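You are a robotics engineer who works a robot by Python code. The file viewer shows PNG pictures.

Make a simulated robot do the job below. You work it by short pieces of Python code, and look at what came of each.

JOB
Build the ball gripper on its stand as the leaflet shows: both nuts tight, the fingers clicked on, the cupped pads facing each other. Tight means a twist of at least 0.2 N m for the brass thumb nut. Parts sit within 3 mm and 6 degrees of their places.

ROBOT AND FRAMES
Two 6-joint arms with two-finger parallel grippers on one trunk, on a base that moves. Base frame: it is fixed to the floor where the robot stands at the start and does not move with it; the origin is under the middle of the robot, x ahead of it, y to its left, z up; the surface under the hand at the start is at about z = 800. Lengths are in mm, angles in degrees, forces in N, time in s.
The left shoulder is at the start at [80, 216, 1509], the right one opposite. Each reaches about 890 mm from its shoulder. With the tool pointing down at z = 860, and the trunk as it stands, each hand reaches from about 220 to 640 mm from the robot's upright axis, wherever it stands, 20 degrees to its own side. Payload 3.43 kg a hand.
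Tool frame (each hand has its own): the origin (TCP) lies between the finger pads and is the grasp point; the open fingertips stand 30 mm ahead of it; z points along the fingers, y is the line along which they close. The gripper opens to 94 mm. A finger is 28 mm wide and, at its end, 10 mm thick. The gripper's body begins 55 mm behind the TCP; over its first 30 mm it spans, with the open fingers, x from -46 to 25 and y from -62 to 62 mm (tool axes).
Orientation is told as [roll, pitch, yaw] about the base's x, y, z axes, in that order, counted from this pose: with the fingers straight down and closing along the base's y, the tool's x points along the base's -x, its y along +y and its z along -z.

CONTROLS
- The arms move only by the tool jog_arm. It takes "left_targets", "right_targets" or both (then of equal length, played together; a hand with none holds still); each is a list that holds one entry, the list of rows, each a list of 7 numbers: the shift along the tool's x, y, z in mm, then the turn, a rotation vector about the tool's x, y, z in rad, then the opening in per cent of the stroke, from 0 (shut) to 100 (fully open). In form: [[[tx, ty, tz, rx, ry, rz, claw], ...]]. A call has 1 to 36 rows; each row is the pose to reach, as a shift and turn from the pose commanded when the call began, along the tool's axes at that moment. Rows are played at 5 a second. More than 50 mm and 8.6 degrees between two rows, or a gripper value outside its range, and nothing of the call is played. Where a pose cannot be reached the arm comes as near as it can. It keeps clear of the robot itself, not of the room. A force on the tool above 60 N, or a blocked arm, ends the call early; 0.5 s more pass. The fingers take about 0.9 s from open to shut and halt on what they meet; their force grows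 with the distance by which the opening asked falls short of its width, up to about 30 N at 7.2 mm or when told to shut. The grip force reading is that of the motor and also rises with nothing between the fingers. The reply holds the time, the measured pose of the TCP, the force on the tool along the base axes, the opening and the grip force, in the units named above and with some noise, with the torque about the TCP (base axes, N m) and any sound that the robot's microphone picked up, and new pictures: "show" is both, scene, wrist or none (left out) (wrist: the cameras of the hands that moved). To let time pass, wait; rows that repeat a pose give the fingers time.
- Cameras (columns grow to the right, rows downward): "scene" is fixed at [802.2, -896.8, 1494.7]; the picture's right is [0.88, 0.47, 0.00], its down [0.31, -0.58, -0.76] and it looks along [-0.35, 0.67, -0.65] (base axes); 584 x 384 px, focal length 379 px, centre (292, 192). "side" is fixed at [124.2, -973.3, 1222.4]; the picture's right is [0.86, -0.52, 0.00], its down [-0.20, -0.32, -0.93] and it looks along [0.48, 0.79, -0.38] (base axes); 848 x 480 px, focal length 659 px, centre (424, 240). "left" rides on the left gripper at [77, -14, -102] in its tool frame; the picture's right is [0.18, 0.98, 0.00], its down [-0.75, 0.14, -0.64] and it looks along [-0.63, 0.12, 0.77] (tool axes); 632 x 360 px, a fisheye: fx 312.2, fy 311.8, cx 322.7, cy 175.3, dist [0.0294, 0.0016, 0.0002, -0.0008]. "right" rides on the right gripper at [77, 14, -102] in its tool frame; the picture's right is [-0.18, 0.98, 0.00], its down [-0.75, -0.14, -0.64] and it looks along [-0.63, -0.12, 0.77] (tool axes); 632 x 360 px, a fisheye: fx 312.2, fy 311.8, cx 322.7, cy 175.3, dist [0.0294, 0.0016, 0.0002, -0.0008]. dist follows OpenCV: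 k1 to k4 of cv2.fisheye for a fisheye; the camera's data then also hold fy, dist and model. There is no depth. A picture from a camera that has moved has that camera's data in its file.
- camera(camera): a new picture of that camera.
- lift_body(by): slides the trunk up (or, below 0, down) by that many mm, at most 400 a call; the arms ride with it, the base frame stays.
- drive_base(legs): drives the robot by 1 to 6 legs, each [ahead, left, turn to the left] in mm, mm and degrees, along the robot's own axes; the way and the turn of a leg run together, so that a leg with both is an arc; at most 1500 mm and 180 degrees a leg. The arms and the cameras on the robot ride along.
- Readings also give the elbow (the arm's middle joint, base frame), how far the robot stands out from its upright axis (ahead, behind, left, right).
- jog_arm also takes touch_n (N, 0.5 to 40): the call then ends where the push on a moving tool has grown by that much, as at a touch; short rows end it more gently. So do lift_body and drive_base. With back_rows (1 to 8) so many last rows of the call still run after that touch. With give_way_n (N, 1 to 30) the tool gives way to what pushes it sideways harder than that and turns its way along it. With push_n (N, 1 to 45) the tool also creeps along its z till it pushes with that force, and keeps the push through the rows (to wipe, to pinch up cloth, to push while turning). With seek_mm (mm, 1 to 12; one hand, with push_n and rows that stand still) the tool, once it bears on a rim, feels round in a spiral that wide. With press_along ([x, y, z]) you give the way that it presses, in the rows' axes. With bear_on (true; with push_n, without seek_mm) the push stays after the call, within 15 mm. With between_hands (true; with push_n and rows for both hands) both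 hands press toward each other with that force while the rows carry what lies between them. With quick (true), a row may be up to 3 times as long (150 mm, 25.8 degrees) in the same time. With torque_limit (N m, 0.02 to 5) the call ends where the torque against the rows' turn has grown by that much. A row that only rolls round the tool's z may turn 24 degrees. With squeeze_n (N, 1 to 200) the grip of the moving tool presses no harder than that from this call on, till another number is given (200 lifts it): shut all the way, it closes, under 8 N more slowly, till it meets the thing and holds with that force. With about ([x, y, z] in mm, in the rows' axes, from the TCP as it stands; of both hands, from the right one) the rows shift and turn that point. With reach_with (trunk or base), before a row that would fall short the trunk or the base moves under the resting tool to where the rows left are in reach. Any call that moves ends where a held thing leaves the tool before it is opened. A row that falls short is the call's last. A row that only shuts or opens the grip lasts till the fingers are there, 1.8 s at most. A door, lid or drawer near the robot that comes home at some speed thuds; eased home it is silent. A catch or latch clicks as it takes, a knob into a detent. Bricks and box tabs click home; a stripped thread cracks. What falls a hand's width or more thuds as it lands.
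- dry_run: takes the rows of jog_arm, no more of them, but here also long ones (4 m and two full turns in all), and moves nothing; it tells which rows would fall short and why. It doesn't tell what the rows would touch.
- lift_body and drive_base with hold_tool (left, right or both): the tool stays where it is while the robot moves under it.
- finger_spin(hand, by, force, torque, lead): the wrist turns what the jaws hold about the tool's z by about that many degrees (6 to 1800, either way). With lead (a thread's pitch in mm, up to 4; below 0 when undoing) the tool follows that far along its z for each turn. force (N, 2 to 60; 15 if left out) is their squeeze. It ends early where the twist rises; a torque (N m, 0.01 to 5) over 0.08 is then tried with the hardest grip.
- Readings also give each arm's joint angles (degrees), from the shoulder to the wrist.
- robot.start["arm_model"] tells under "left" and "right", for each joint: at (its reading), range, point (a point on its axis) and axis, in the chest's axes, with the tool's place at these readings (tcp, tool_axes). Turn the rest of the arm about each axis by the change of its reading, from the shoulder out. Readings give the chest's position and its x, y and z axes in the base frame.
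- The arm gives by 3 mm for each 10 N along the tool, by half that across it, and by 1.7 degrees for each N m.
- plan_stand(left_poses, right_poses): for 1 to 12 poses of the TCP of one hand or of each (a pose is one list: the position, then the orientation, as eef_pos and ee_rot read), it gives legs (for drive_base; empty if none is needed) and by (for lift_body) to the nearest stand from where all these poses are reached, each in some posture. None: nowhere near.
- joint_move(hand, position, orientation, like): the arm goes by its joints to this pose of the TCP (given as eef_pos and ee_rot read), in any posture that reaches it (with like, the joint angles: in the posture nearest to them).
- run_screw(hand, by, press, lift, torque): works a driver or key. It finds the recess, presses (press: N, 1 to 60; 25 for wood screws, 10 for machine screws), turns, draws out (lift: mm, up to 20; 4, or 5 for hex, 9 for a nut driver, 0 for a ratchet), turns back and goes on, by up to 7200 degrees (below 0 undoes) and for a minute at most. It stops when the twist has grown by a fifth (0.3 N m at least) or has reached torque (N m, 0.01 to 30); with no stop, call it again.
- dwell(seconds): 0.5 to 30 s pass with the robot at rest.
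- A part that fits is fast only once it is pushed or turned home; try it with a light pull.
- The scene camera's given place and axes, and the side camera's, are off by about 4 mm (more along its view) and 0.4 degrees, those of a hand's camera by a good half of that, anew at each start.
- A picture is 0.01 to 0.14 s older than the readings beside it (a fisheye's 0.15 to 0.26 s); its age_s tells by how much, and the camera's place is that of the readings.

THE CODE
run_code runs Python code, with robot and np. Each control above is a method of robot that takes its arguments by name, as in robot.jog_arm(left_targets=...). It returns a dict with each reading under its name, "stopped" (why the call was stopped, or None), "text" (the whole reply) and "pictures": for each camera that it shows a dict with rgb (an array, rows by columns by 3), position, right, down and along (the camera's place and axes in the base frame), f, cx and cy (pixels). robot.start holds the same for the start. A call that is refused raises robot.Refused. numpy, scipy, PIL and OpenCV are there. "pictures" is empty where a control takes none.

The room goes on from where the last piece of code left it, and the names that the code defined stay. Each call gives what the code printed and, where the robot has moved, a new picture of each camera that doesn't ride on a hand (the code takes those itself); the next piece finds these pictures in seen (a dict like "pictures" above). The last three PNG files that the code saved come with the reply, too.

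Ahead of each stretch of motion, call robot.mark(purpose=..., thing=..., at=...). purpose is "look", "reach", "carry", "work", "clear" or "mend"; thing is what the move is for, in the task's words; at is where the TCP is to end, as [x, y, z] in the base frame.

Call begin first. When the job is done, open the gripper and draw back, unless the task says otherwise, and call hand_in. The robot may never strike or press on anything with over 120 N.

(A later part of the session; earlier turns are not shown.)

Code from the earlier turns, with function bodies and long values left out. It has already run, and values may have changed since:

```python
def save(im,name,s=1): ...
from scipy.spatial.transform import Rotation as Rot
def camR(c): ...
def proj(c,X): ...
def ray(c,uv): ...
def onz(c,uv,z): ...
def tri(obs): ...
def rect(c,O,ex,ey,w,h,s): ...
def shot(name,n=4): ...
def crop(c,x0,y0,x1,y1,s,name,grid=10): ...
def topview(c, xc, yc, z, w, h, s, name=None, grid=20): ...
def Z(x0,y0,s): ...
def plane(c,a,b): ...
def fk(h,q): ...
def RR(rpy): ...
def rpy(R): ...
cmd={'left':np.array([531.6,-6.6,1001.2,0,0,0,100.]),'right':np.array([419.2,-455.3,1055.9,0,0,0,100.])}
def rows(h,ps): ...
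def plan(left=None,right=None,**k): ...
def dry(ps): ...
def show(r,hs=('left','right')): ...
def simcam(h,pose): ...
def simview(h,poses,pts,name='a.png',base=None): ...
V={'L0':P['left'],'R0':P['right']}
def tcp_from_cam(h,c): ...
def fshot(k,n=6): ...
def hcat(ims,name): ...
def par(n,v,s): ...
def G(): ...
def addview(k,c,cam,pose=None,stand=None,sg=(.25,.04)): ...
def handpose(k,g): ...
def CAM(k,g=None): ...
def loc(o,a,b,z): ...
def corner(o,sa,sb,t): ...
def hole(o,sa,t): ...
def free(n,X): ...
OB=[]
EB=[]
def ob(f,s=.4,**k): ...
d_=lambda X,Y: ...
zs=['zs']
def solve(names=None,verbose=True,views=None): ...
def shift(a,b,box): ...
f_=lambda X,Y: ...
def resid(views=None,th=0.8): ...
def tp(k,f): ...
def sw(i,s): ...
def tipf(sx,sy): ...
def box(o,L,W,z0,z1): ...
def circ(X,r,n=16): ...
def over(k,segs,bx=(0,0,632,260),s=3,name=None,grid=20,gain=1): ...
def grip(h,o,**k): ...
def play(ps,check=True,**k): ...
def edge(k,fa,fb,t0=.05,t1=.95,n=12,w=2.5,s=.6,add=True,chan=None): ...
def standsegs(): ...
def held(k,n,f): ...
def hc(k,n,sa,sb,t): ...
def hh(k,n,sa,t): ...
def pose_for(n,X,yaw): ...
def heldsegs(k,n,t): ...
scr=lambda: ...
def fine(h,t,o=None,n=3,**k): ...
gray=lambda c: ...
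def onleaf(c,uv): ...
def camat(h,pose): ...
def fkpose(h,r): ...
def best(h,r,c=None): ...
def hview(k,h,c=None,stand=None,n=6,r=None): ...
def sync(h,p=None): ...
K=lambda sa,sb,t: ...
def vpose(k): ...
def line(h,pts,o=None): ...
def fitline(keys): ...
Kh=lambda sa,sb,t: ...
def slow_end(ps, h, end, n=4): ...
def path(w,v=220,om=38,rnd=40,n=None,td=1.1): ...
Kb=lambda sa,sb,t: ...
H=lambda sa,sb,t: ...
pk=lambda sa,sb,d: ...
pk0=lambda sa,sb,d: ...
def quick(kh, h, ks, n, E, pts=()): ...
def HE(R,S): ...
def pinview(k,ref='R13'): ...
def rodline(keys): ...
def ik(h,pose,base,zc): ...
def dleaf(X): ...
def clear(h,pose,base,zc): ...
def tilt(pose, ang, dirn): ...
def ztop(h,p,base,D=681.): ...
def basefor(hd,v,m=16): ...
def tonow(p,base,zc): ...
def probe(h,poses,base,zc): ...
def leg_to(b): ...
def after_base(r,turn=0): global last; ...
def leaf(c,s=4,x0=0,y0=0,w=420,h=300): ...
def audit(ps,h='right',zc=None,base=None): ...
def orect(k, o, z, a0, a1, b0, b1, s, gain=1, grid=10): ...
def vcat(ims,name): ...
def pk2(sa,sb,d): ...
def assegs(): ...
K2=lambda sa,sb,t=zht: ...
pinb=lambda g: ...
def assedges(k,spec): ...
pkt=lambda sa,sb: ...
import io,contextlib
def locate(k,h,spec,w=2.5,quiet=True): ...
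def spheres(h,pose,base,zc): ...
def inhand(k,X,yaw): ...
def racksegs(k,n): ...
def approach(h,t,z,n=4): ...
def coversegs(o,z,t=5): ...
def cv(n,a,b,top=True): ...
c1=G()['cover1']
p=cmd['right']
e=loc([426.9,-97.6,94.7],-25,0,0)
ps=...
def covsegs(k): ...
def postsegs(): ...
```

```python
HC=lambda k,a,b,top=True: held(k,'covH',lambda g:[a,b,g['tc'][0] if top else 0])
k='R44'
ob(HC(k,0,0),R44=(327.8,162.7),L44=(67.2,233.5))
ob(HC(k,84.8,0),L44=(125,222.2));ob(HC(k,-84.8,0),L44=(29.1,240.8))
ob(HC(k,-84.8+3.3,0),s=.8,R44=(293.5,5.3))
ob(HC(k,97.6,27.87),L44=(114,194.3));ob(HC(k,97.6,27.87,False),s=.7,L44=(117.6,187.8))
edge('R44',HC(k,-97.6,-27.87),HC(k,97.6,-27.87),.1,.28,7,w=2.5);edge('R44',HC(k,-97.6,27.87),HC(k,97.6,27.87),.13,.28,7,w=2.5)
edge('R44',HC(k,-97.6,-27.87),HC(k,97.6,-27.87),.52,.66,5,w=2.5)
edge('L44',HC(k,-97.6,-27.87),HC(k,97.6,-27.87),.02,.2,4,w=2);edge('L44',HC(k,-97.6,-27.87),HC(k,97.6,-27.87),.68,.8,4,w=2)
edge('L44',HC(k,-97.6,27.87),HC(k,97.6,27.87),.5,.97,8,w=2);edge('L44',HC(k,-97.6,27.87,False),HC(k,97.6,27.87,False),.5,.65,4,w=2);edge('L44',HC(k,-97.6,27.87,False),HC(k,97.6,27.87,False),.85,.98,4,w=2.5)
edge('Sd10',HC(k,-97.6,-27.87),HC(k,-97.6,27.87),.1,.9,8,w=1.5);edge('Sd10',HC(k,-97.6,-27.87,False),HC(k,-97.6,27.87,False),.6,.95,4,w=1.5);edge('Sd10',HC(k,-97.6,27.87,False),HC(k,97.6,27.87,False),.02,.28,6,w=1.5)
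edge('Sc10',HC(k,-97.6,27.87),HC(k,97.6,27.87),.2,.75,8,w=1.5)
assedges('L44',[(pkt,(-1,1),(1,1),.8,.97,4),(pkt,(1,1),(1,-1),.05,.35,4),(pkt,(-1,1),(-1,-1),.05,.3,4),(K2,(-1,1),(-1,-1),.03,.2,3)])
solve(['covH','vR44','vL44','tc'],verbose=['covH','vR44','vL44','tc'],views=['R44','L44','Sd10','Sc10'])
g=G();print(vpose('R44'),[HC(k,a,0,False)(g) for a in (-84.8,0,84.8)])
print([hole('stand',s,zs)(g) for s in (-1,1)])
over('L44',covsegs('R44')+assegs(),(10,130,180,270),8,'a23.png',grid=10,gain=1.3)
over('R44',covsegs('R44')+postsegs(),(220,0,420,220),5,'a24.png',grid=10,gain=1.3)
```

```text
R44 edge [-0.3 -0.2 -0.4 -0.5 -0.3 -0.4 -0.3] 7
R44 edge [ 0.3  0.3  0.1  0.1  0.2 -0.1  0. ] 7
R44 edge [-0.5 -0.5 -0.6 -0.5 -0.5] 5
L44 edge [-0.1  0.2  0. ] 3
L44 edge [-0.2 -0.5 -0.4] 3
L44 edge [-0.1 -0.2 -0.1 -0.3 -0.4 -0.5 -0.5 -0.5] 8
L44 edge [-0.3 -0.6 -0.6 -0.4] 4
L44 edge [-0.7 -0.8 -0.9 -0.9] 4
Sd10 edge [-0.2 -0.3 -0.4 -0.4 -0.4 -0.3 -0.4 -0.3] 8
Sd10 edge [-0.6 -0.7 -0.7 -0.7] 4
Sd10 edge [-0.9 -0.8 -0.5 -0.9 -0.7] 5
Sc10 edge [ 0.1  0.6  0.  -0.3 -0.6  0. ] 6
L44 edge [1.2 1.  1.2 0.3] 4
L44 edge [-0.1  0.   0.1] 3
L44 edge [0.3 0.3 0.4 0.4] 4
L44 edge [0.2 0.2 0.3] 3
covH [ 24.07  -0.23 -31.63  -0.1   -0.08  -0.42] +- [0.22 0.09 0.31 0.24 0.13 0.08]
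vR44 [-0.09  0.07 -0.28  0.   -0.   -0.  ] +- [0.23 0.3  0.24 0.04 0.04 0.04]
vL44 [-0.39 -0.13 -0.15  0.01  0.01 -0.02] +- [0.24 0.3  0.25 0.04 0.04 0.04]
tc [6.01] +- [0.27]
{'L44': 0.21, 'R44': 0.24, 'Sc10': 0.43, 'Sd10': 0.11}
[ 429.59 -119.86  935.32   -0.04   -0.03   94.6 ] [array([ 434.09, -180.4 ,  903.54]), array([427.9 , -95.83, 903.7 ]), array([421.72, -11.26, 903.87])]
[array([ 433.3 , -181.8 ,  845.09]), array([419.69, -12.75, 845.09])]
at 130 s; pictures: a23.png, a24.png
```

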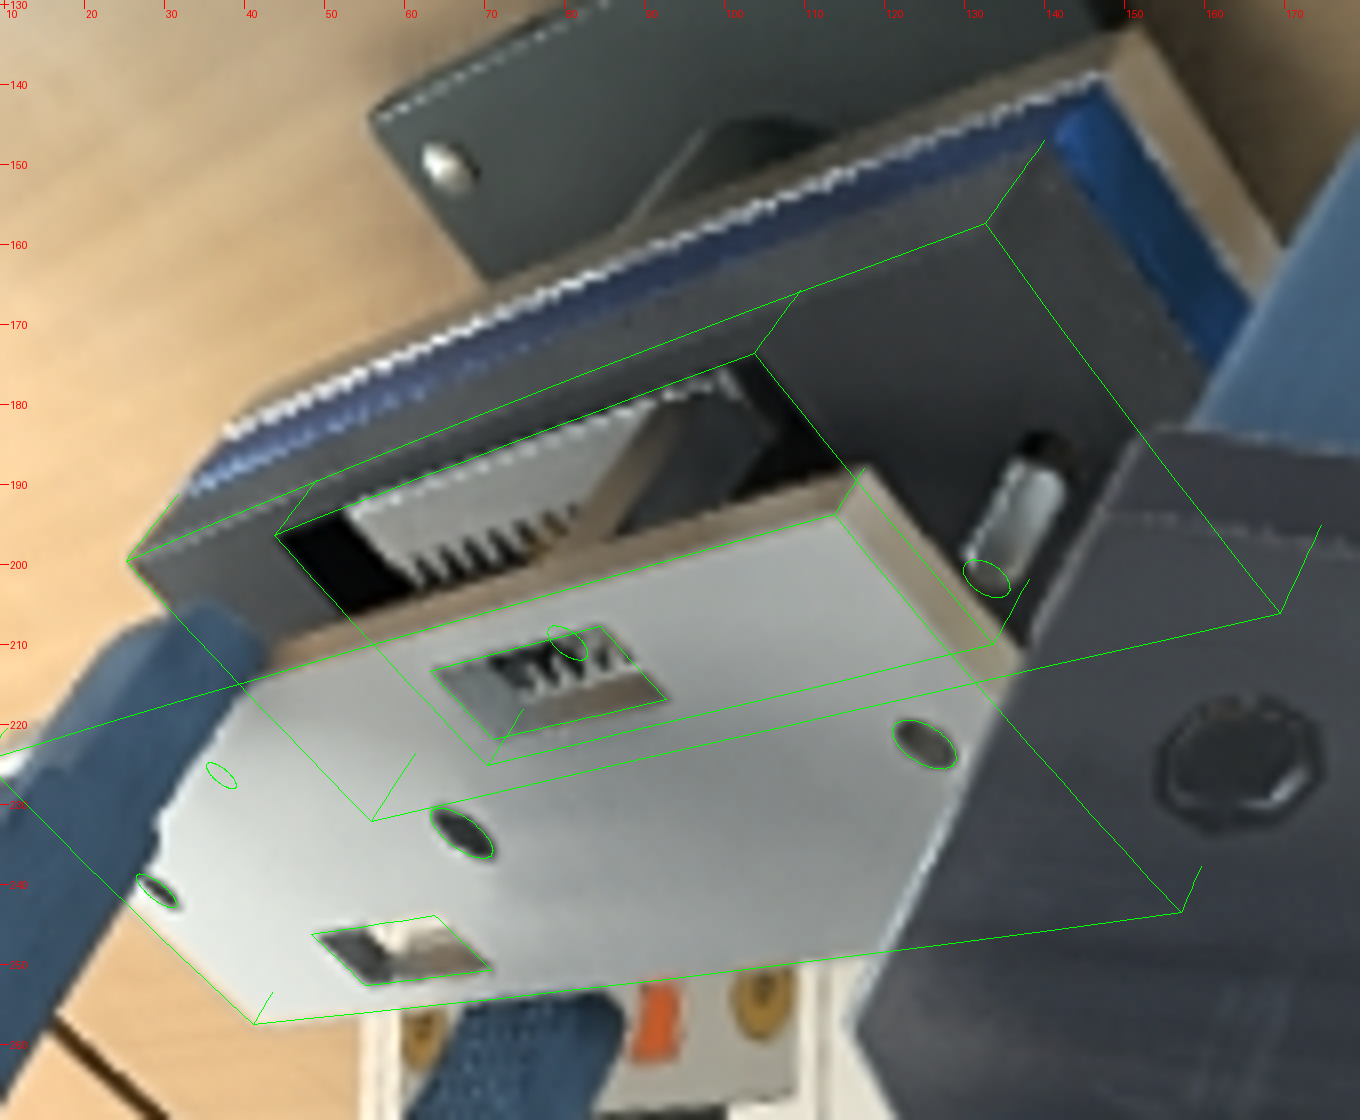

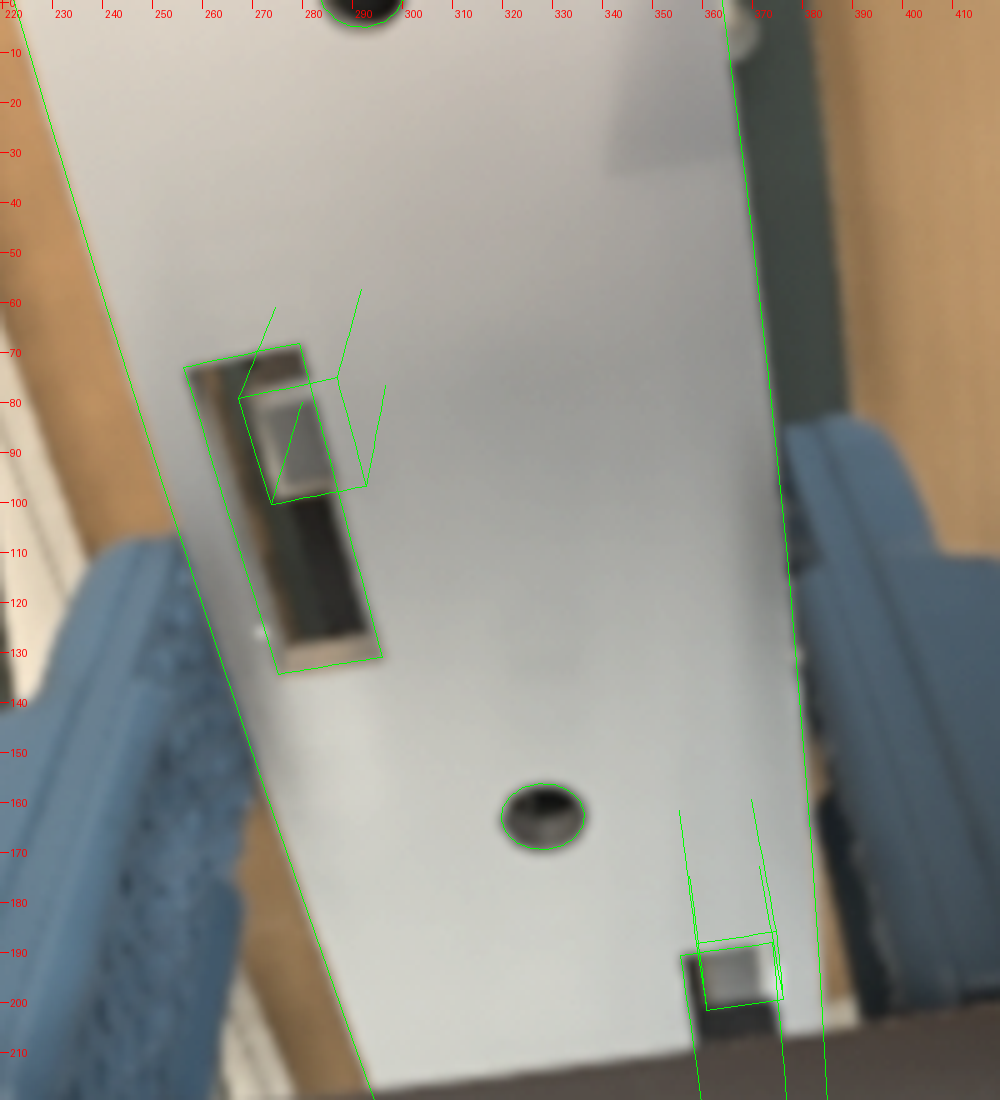

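```python
def blob(k,X,r):
    c=CAM(k);uv=proj(c,np.array([X]))[0];im=c['rgb'].astype(float).mean(2)
    for it in range(3):
        yy,xx=np.mgrid[int(uv[1]-r):int(uv[1]+r)+2,int(uv[0]-r):int(uv[0]+r)+2];m=np.hypot(xx-uv[0],yy-uv[1])<r;v=im[yy,xx]
        bg=np.percentile(v[m],75);w=np.clip((bg-v)/(bg-v[m].min())*2-.3,0,1)*m;uv=np.array([(w*xx).sum(),(w*yy).sum()])/w.sum()
    return uv
def covloc(n,blobs=((0,6.5),(84.8,6))):
    k,L,Sd='R%d'%n,'L%d'%n,'Sd%d'%n
    hview(k,'right',stand='B2b');hview(L,'left',stand='B2b');addview(Sd,fshot('side'),'side')
    n0,m0=len(EB),len(OB)
    for it in range(2):
        del EB[n0:];del OB[m0:]
        with contextlib.redirect_stdout(io.StringIO()) as f_:
            for a,r_ in blobs: ob(HC(k,a,0),**{L:blob(L,HC(k,a,0)(G()),r_)})
            edge(L,HC(k,-97.6,-27.87),HC(k,97.6,-27.87),.02,.2,4,w=2);edge(L,HC(k,-97.6,-27.87),HC(k,97.6,-27.87),.66,.76,4,w=2)
            edge(L,HC(k,-97.6,27.87),HC(k,97.6,27.87),.5,.97,8,w=2);edge(L,HC(k,-97.6,27.87,False),HC(k,97.6,27.87,False),.85,.98,4,w=2.5)
            edge(L,HC(k,97.6,27.87,False),HC(k,97.6,-27.87,False),.05,.35,5,w=2)
            edge(Sd,HC(k,-97.6,-27.87),HC(k,-97.6,27.87),.1,.9,8,w=1.5);edge(Sd,HC(k,-97.6,-27.87,False),HC(k,-97.6,27.87,False),.6,.95,4,w=1.5);edge(Sd,HC(k,-97.6,27.87,False),HC(k,97.6,27.87,False),.02,.28,6,w=1.5)
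            assedges(L,[(pkt,(-1,1),(-1,-1),.05,.3,4),(K2,(-1,1),(-1,-1),.03,.2,3)])
            for X,uv in LREF: ob(lambda g,X=X:X,s=.2,**{L:match('L44',L,uv)})
            solve(['v'+k,'v'+L],verbose=['v'+k,'v'+L],views=[k,L,Sd])
    print('\n'.join(f_.getvalue().splitlines()[-3:]));p=sync('right',vpose(k));g=G();print('hand',p,'holes',[HC(k,a,0,False)(g) for a in (-84.8,0,84.8)])
import cv2
def match(k0,k1,uv,r=7):
    a=V[k0]['rgb'].astype(np.float32).mean(2);b=V[k1]['rgb'].astype(np.float32).mean(2)
    p1,st,_=cv2.calcOpticalFlowPyrLK(a.astype(np.uint8),b.astype(np.uint8),np.float32([[uv]]),None,winSize=(2*r+1,2*r+1),maxLevel=1)
    return p1[0,0]
c=CAM('L44');LREF=[(onz(c,uv,z),uv) for uv,z in [((64.5,150),809),((55,144),806),((126,121),809),((134,104),806),((150,133),838)]]
print(LREF)
sync('right',vpose('R44'))
TC=pose_for('covH',[426.85,-97.5,870.4],94.7);print(TC)
approach('right',TC,931.5)
covloc(45)
over('R45',covsegs('R45')+postsegs(),(220,0,420,220),5,'a25.png',grid=10,gain=1.3)
over('L45',covsegs('R45')+postsegs(),(10,130,180,270),8,'a26.png',grid=10,gain=1.3)
```

```text
[(array([ 392.47, -156.59,  809.  ]), (64.5, 150)), (array([ 382.34, -170.37,  806.  ]), (55, 144)), (array([383.12, -45.08, 809.  ]), (126, 121)), (array([370.09, -28.23, 806.  ]), (134, 104)), (array([389.14,  -1.48, 838.  ]), (150, 133))]
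[ 428.82 -121.45  902.06    0.1     0.08   95.12]
t 131.4 stopped: None {"right joints allow a turn about the tool's z of": [200.0, -140.0]}
  right [430.3, -121.7, 931.2] [0.1, 0.0, 94.8] F [-0.2, -0.1, -1.7] T [-0.05, 0.01, -0.01] w 55.8 g 30.0
R45 [ 429.73 -122.3   932.34    0.03    0.04   94.89] cmd [ 428.82 -121.45  931.5     0.1     0.08   95.12    0.  ]
L45 [370.87 153.64 941.91   0.16  -0.18 -22.05] cmd [370.2  153.84 942.06   0.16  -0.27 -22.02  78.  ]
vR45 [-0.57 -0.25 -0.38 -0.01 -0.    0.03] +- [0.18 0.23 0.15 0.04 0.04 0.04]
vL45 [-0.16  0.15 -0.1   0.01  0.02 -0.02] +- [0.18 0.22 0.25 0.03 0.04 0.03]
{'L45': 0.2, 'Sd45': 0.17}
hand [ 429.31 -122.71  931.43    0.03    0.04   95.08] holes [array([ 434.28, -183.26,  899.73]), array([427.39, -98.74, 899.78]), array([420.51, -14.22, 899.84])]
at 131 s; pictures: scene, side, a25.png, a26.png
```

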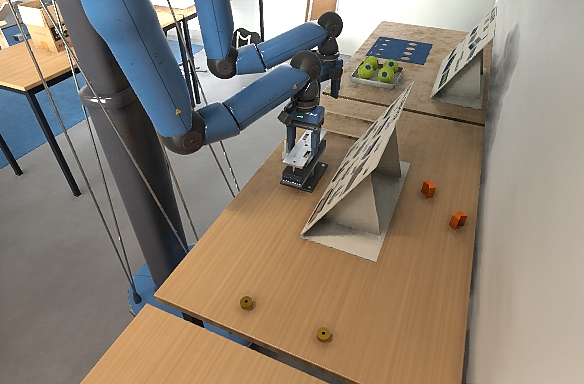

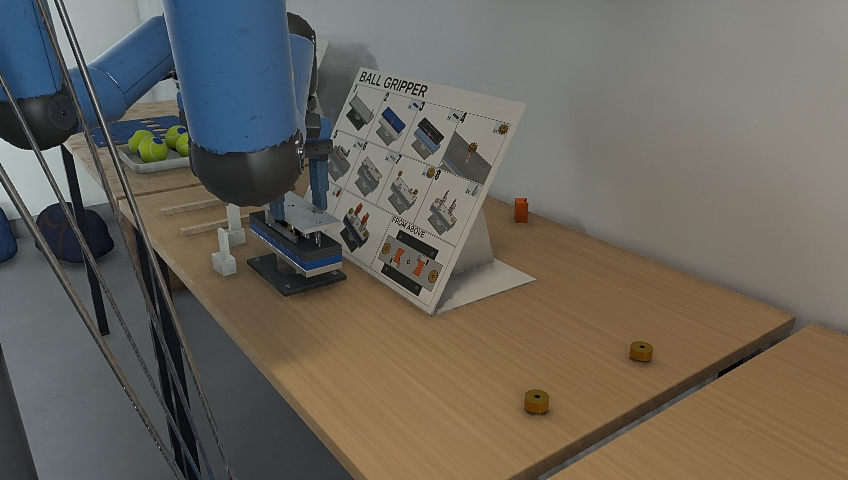

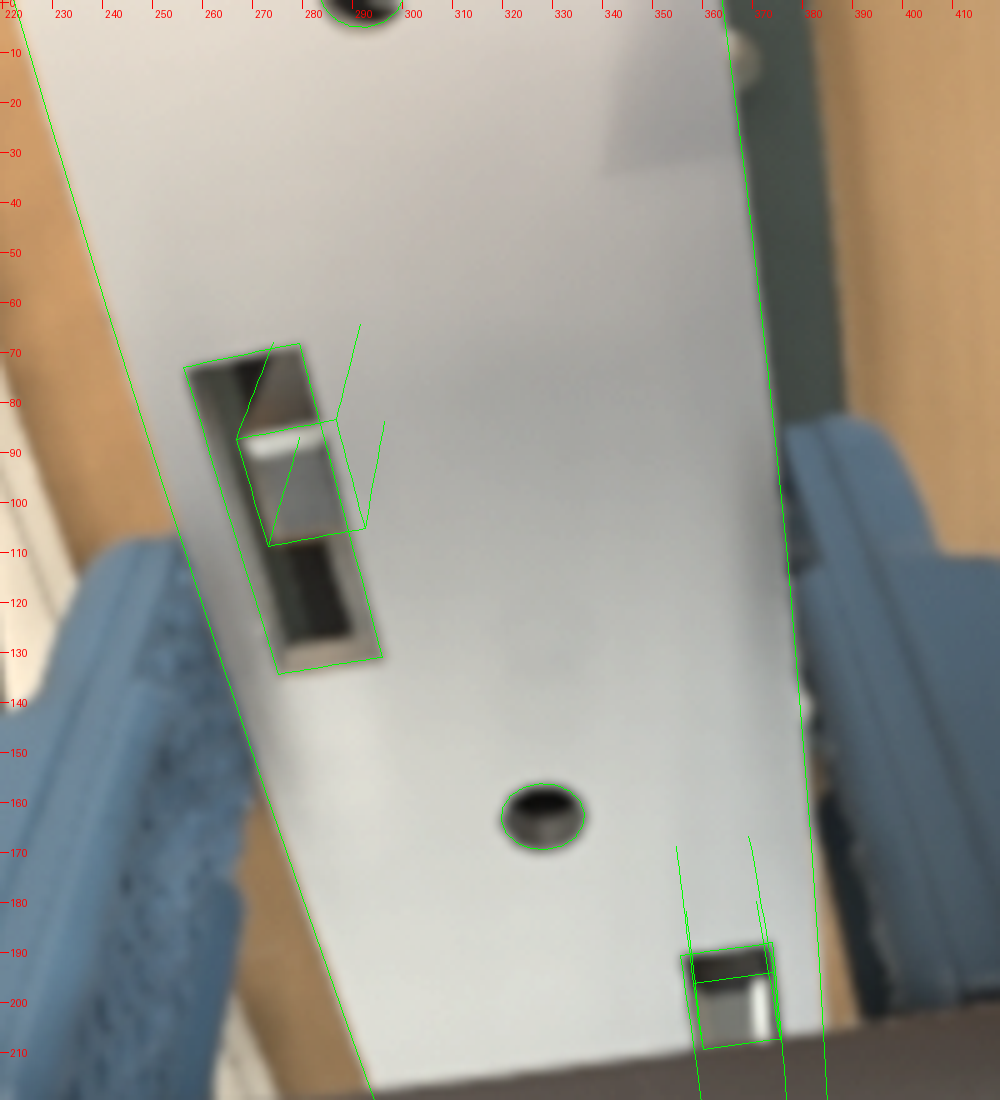

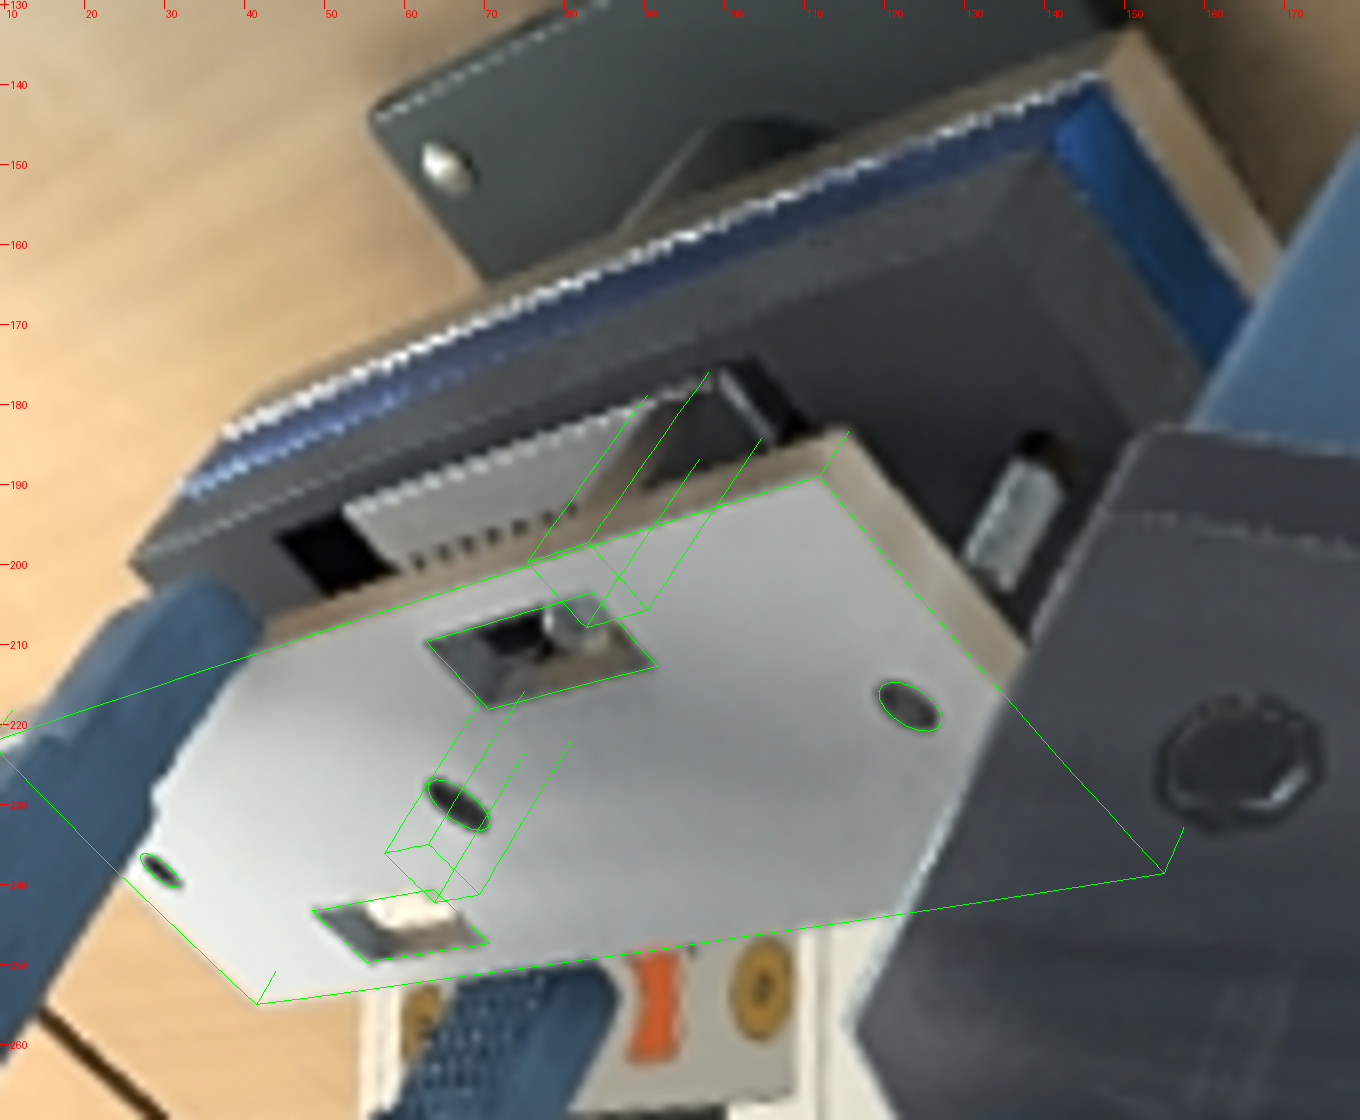

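```python
def down(h,t,zs_,touch=2.5,**k):
    return play(line(h,[np.r_[t[:2],z,t[3:6]] for z in zs_]),touch_n=touch,**k)
down('right',TC,(930.5,929,927,925,923,922.5))
covloc(46)
over('R46',covsegs('R46')+postsegs(),(220,0,420,220),5,'a27.png',grid=10,gain=1.3)
over('L46',covsegs('R46')+postsegs(),(10,130,180,270),8,'a28.png',grid=10,gain=1.3)
```

```text
t 133.1 stopped: None {"right joints allow a turn about the tool's z of": [200.0, -140.0]}
  right [430.6, -121.2, 922.6] [0.1, 0.0, 94.8] F [0.6, -0.2, -1.4] T [-0.02, 0.01, 0.01] w 55.8 g 30.3
R46 [ 429.26 -121.48  923.46    0.05    0.05   94.89] cmd [ 428.82 -121.45  922.5     0.1     0.08   95.12    0.  ]
L46 [370.94 153.71 941.89   0.16  -0.18 -22.05] cmd [370.2  153.84 942.06   0.16  -0.27 -22.02  78.  ]
vR46 [-0.03  0.49 -0.12 -0.02 -0.01  0.01] +- [0.18 0.22 0.16 0.04 0.04 0.04]
vL46 [-0.26  0.01 -0.05  0.01  0.01 -0.02] +- [0.18 0.22 0.25 0.03 0.04 0.03]
{'L46': 0.28, 'Sd46': 0.13}
hand [ 429.37 -121.14  922.81    0.05    0.06   95.06] holes [array([ 434.31, -181.7 ,  891.13]), array([427.45, -97.18, 891.16]), array([420.59, -12.66, 891.18])]
at 133 s; pictures: scene, side, a27.png, a28.png
```

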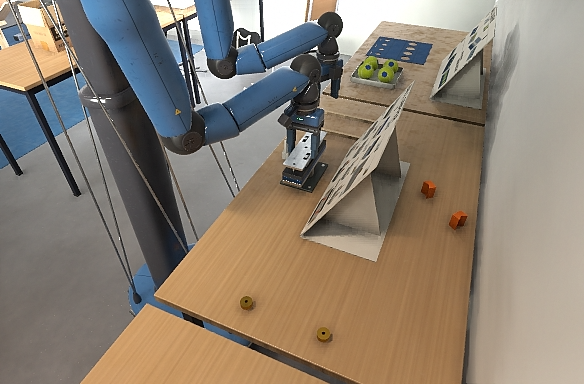

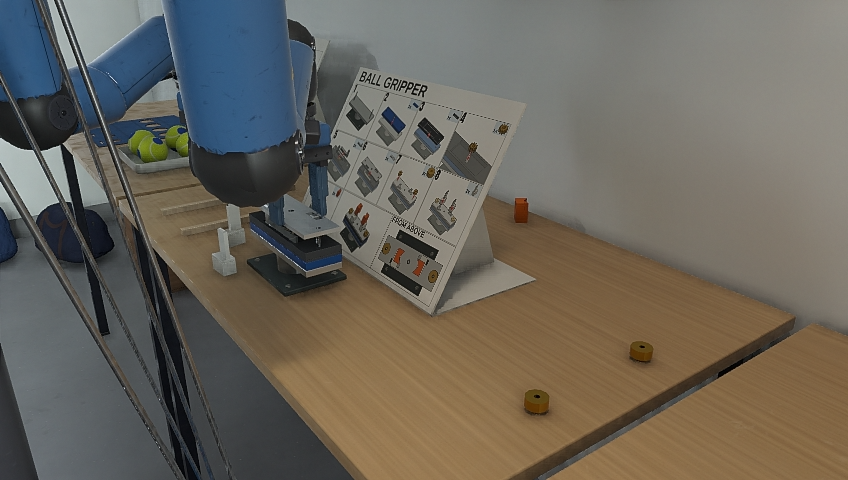

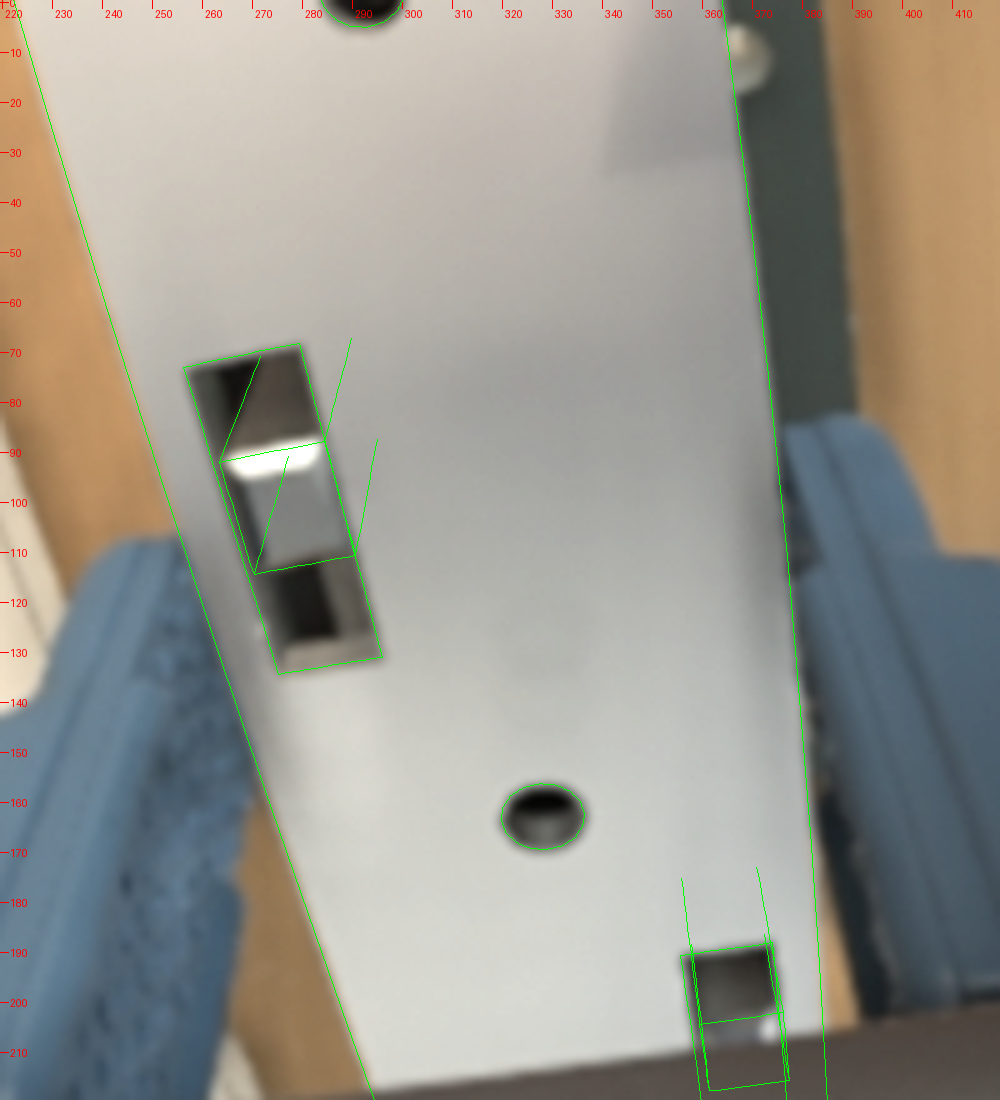

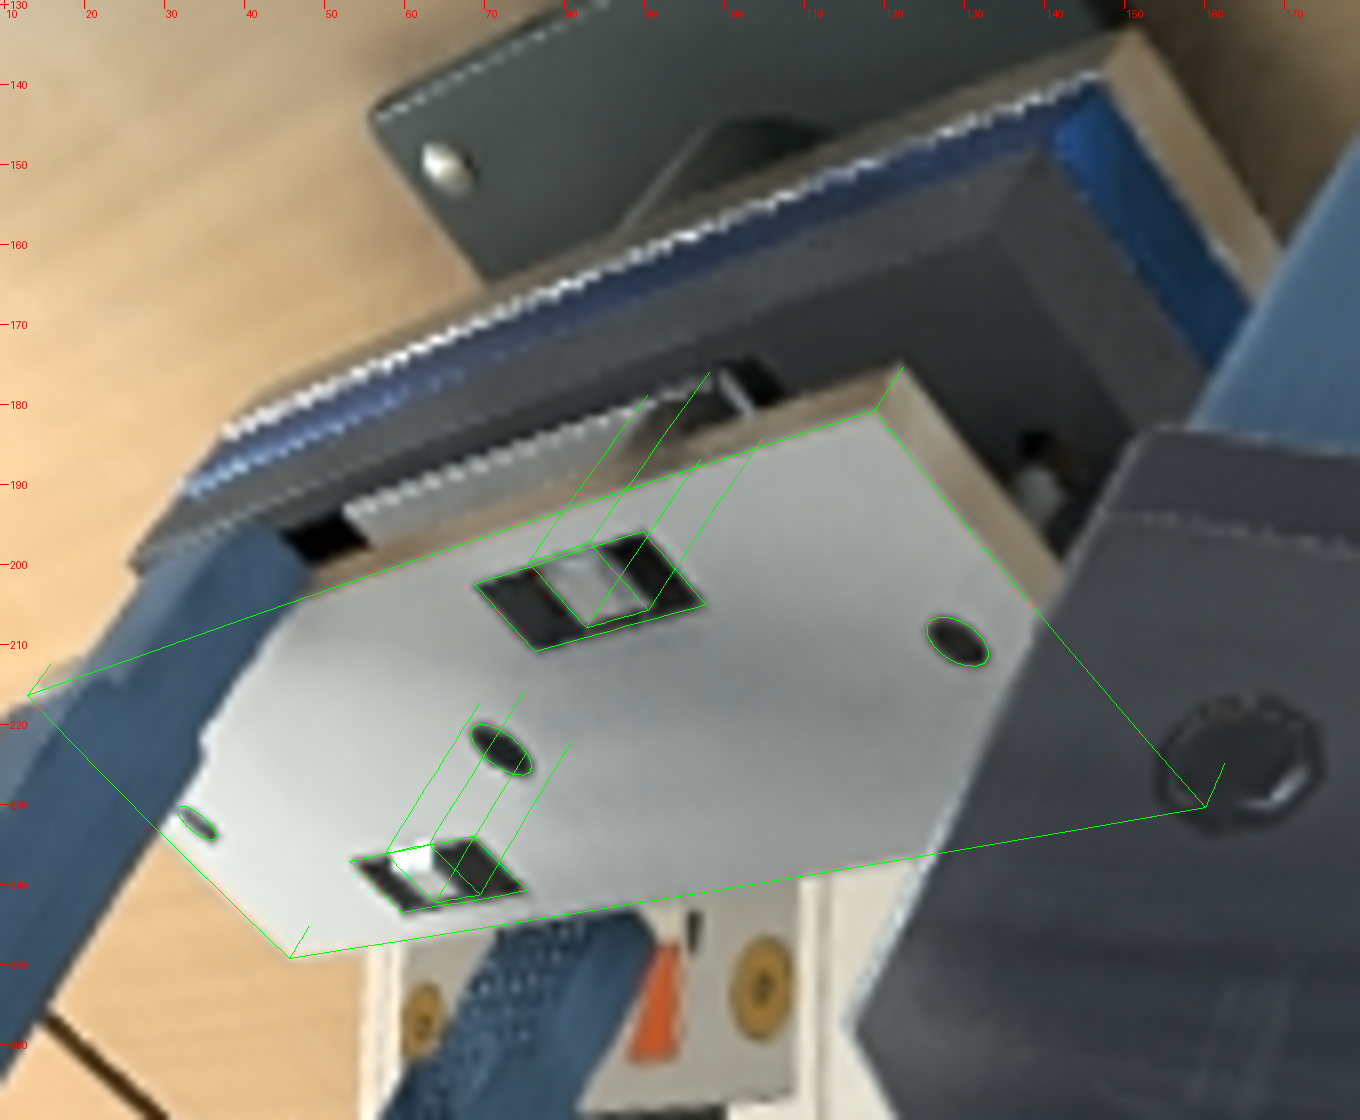

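```python
down('right',TC,(922,920.5,918.5,916,914,913))
covloc(47,blobs=((0,6.5),))
hcat([over('R47',covsegs('R47')+postsegs(),(220,0,420,220),4,grid=10,gain=1.3),over('L47',covsegs('R47')+standsegs()[8:],(20,140,170,260),6,grid=10,gain=1.3)],'a29.png')
```

```text
t 134.6 stopped: None {"right joints allow a turn about the tool's z of": [200.0, -140.0]}
  right [428.5, -121.5, 914.1] [0.1, -0.1, 94.8] F [-0.1, 0.0, -1.5] T [-0.01, -0.02, -0.03] w 55.8 g 29.7
R47 [ 428.25 -121.38  913.99    0.05   -0.01   94.88] cmd [ 428.82 -121.45  913.      0.1     0.08   95.12    0.  ]
L47 [370.96 153.57 941.95   0.16  -0.18 -22.05] cmd [370.2  153.84 942.06   0.16  -0.27 -22.02  78.  ]
vR47 [-0.18  0.32 -0.33 -0.02 -0.    0.02] +- [0.18 0.23 0.16 0.04 0.04 0.04]
vL47 [-0.22 -0.03 -0.08  0.02  0.01 -0.02] +- [0.18 0.22 0.25 0.03 0.04 0.03]
{'L47': 0.21, 'Sd47': 0.11}
hand [ 428.21 -121.22  913.13    0.05    0.01   95.06] holes [array([ 433.15, -181.75,  881.39]), array([426.29, -97.22, 881.5 ]), array([419.43, -12.7 , 881.61])]
at 135 s; pictures: scene, side, a29.png
```

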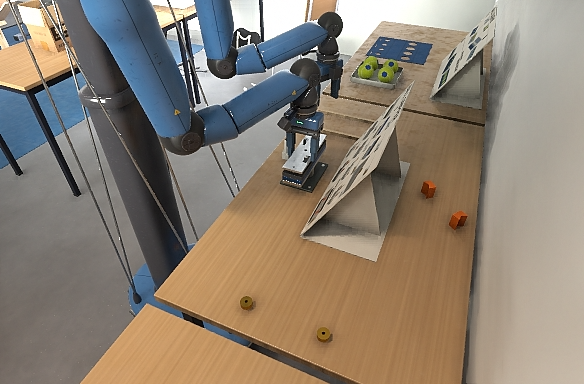

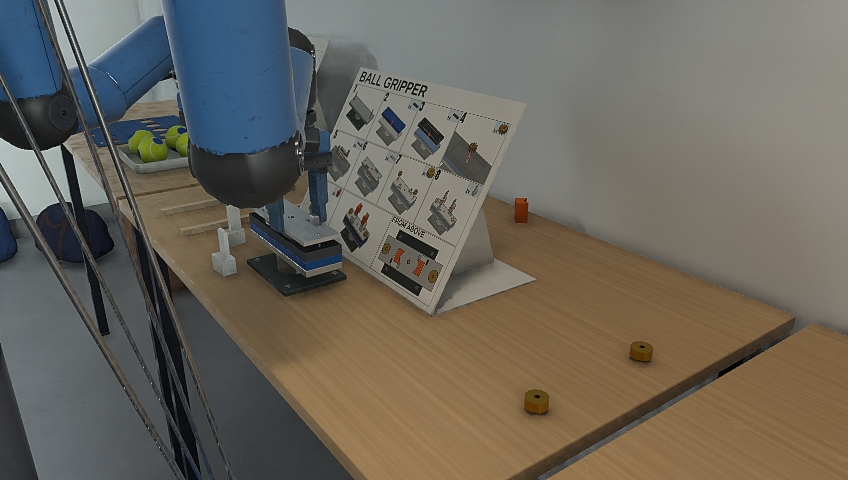

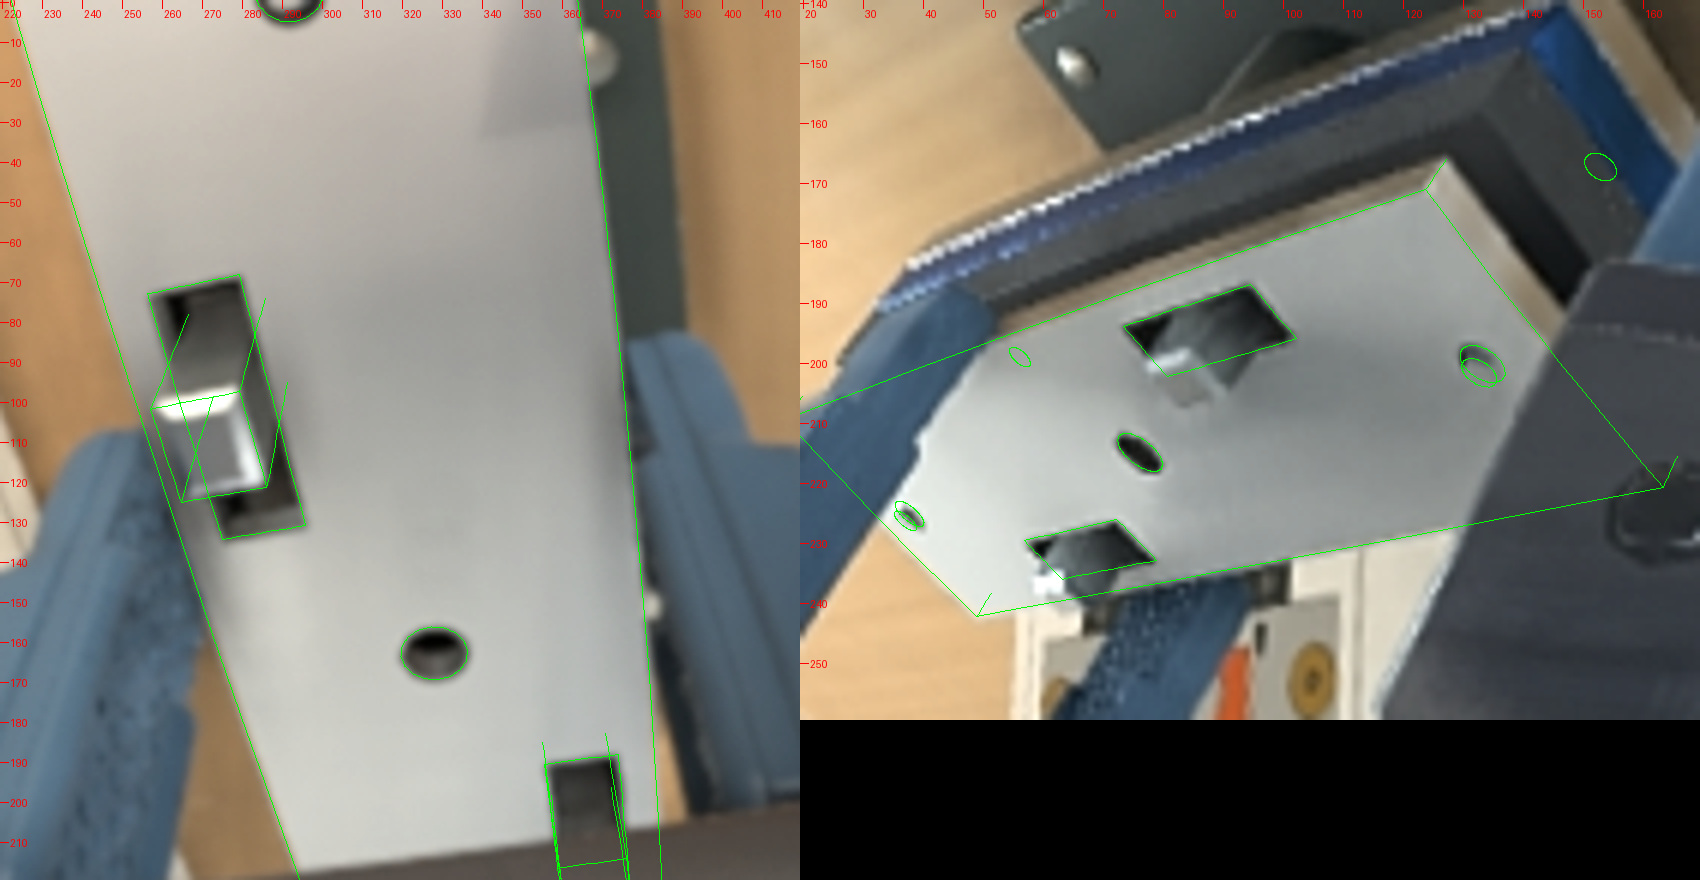

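```python
tt=TC.copy();tt[0]-=.1
down('right',tt,(912.5,911.3,910,908.5,907,905,903,901.8,901))
covloc(48,blobs=())
hcat([over('R48',covsegs('R48')+postsegs(),(220,0,420,220),4,grid=10,gain=1.3),over('L48',covsegs('R48')+standsegs()[8:],(20,130,170,250),6,grid=10,gain=1.3)],'a30.png')
```

```text
t 136.1 stopped: stopped in row 5 (right hand): the force on the tool changed by as much as was asked; the commanded pose now lies on the row's line, as far along as the tool got {"right joints allow a turn about the tool's z of": [200.0, -140.0], 'stopped in row 5 (right hand)': "the force on the tool changed by as much as was asked; the commanded pose now lies on the row's line, as far along as the tool got"}
  right [431.4, -120.6, 910.9] [0.1, 0.0, 94.8] F [-0.6, 0.7, -2.3] T [-0.04, -0.02, -0.04] w 55.8 g 30.0
R48 [ 428.83 -120.8   911.02    0.04    0.06   94.87] cmd [ 431.4 -120.6  910.9    0.1    0.    94.8    0. ]
L48 [370.83 153.8  941.78   0.15  -0.18 -22.05] cmd [370.2  153.84 942.06   0.16  -0.27 -22.02  78.  ]
vR48 [-0.33  0.36 -0.65 -0.02 -0.    0.01] +- [0.19 0.23 0.17 0.04 0.04 0.04]
vL48 [-0.16 -0.03 -0.01  0.02  0.   -0.02] +- [0.18 0.23 0.25 0.03 0.04 0.03]
{'L48': 0.28, 'Sd48': 0.15}
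hand [ 428.64 -120.6   909.83    0.04    0.07   95.05] holes [array([ 433.57, -181.17,  878.16]), array([426.74, -96.65, 878.17]), array([419.9 , -12.12, 878.18])]
at 136 s; pictures: scene, side, a30.png
```

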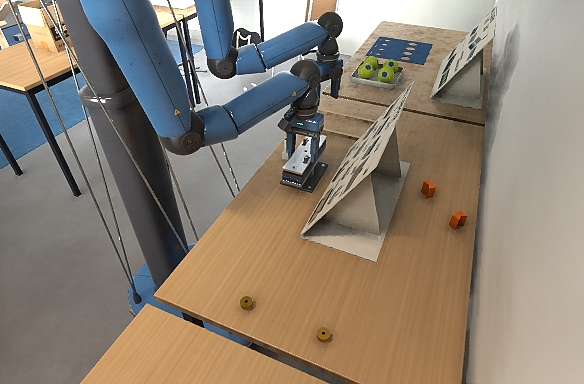

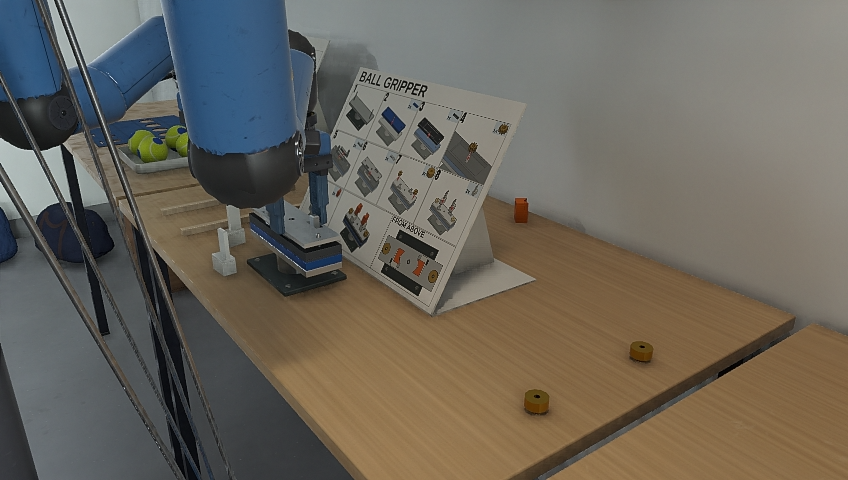

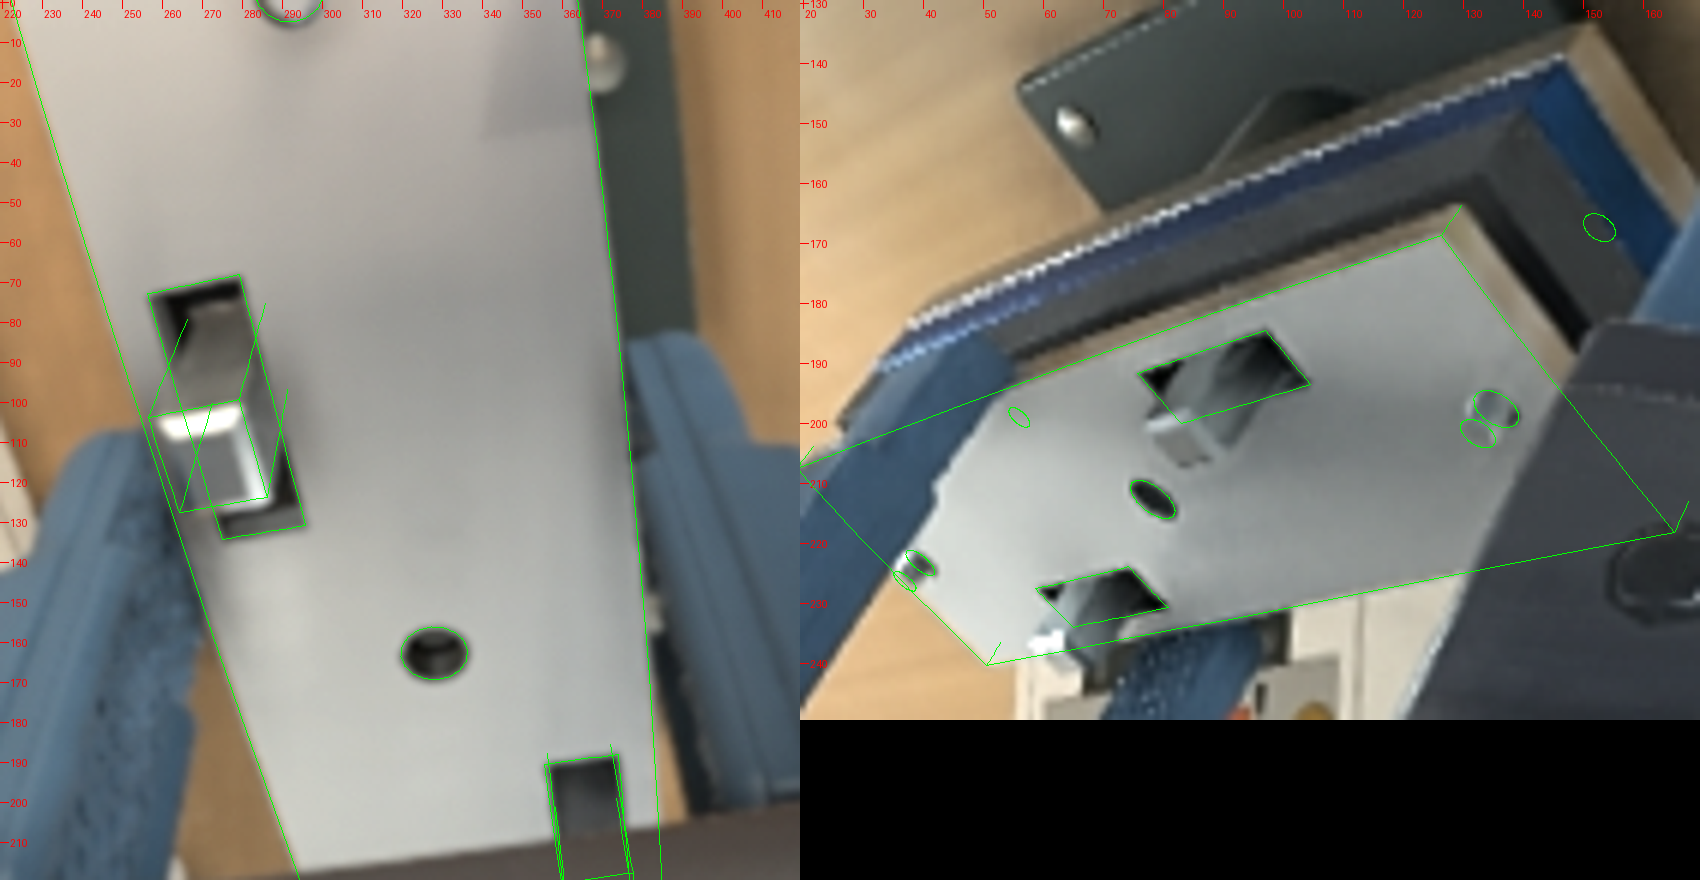

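```python
tt=TC.copy();tt[1]-=.1
play(line('right',[np.r_[tt[:2],909.6,tt[3:]]]))
covloc(49,blobs=())
```

```text
t 136.5 stopped: None {"right joints allow a turn about the tool's z of": [200.0, -140.0]}
  right [429.8, -121.4, 909.5] [0.2, 0.0, 94.7] F [-0.5, -0.9, -1.6] T [-0.07, 0.07, -0.07] w 55.8 g 30.4
R49 [ 429.36 -121.84  910.36    0.07    0.02   94.74] cmd [ 428.82 -121.55  909.6     0.1     0.08   95.12    0.  ]
L49 [370.65 153.84 941.93   0.16  -0.19 -22.05] cmd [370.2  153.84 942.06   0.16  -0.27 -22.02  78.  ]
vR49 [-0.51  0.53 -0.59 -0.02 -0.01  0.02] +- [0.19 0.24 0.17 0.04 0.04 0.04]
vL49 [-0.07 -0.09  0.03  0.02  0.01 -0.02] +- [0.18 0.23 0.25 0.03 0.04 0.03]
{'L49': 0.27, 'Sd49': 0.11}
hand [ 428.99 -121.47  909.23    0.07    0.04   94.93] holes [array([ 433.77, -182.03,  877.53]), array([427.11, -97.49, 877.59]), array([420.45, -12.96, 877.64])]
at 137 s; pictures: scene, side
```

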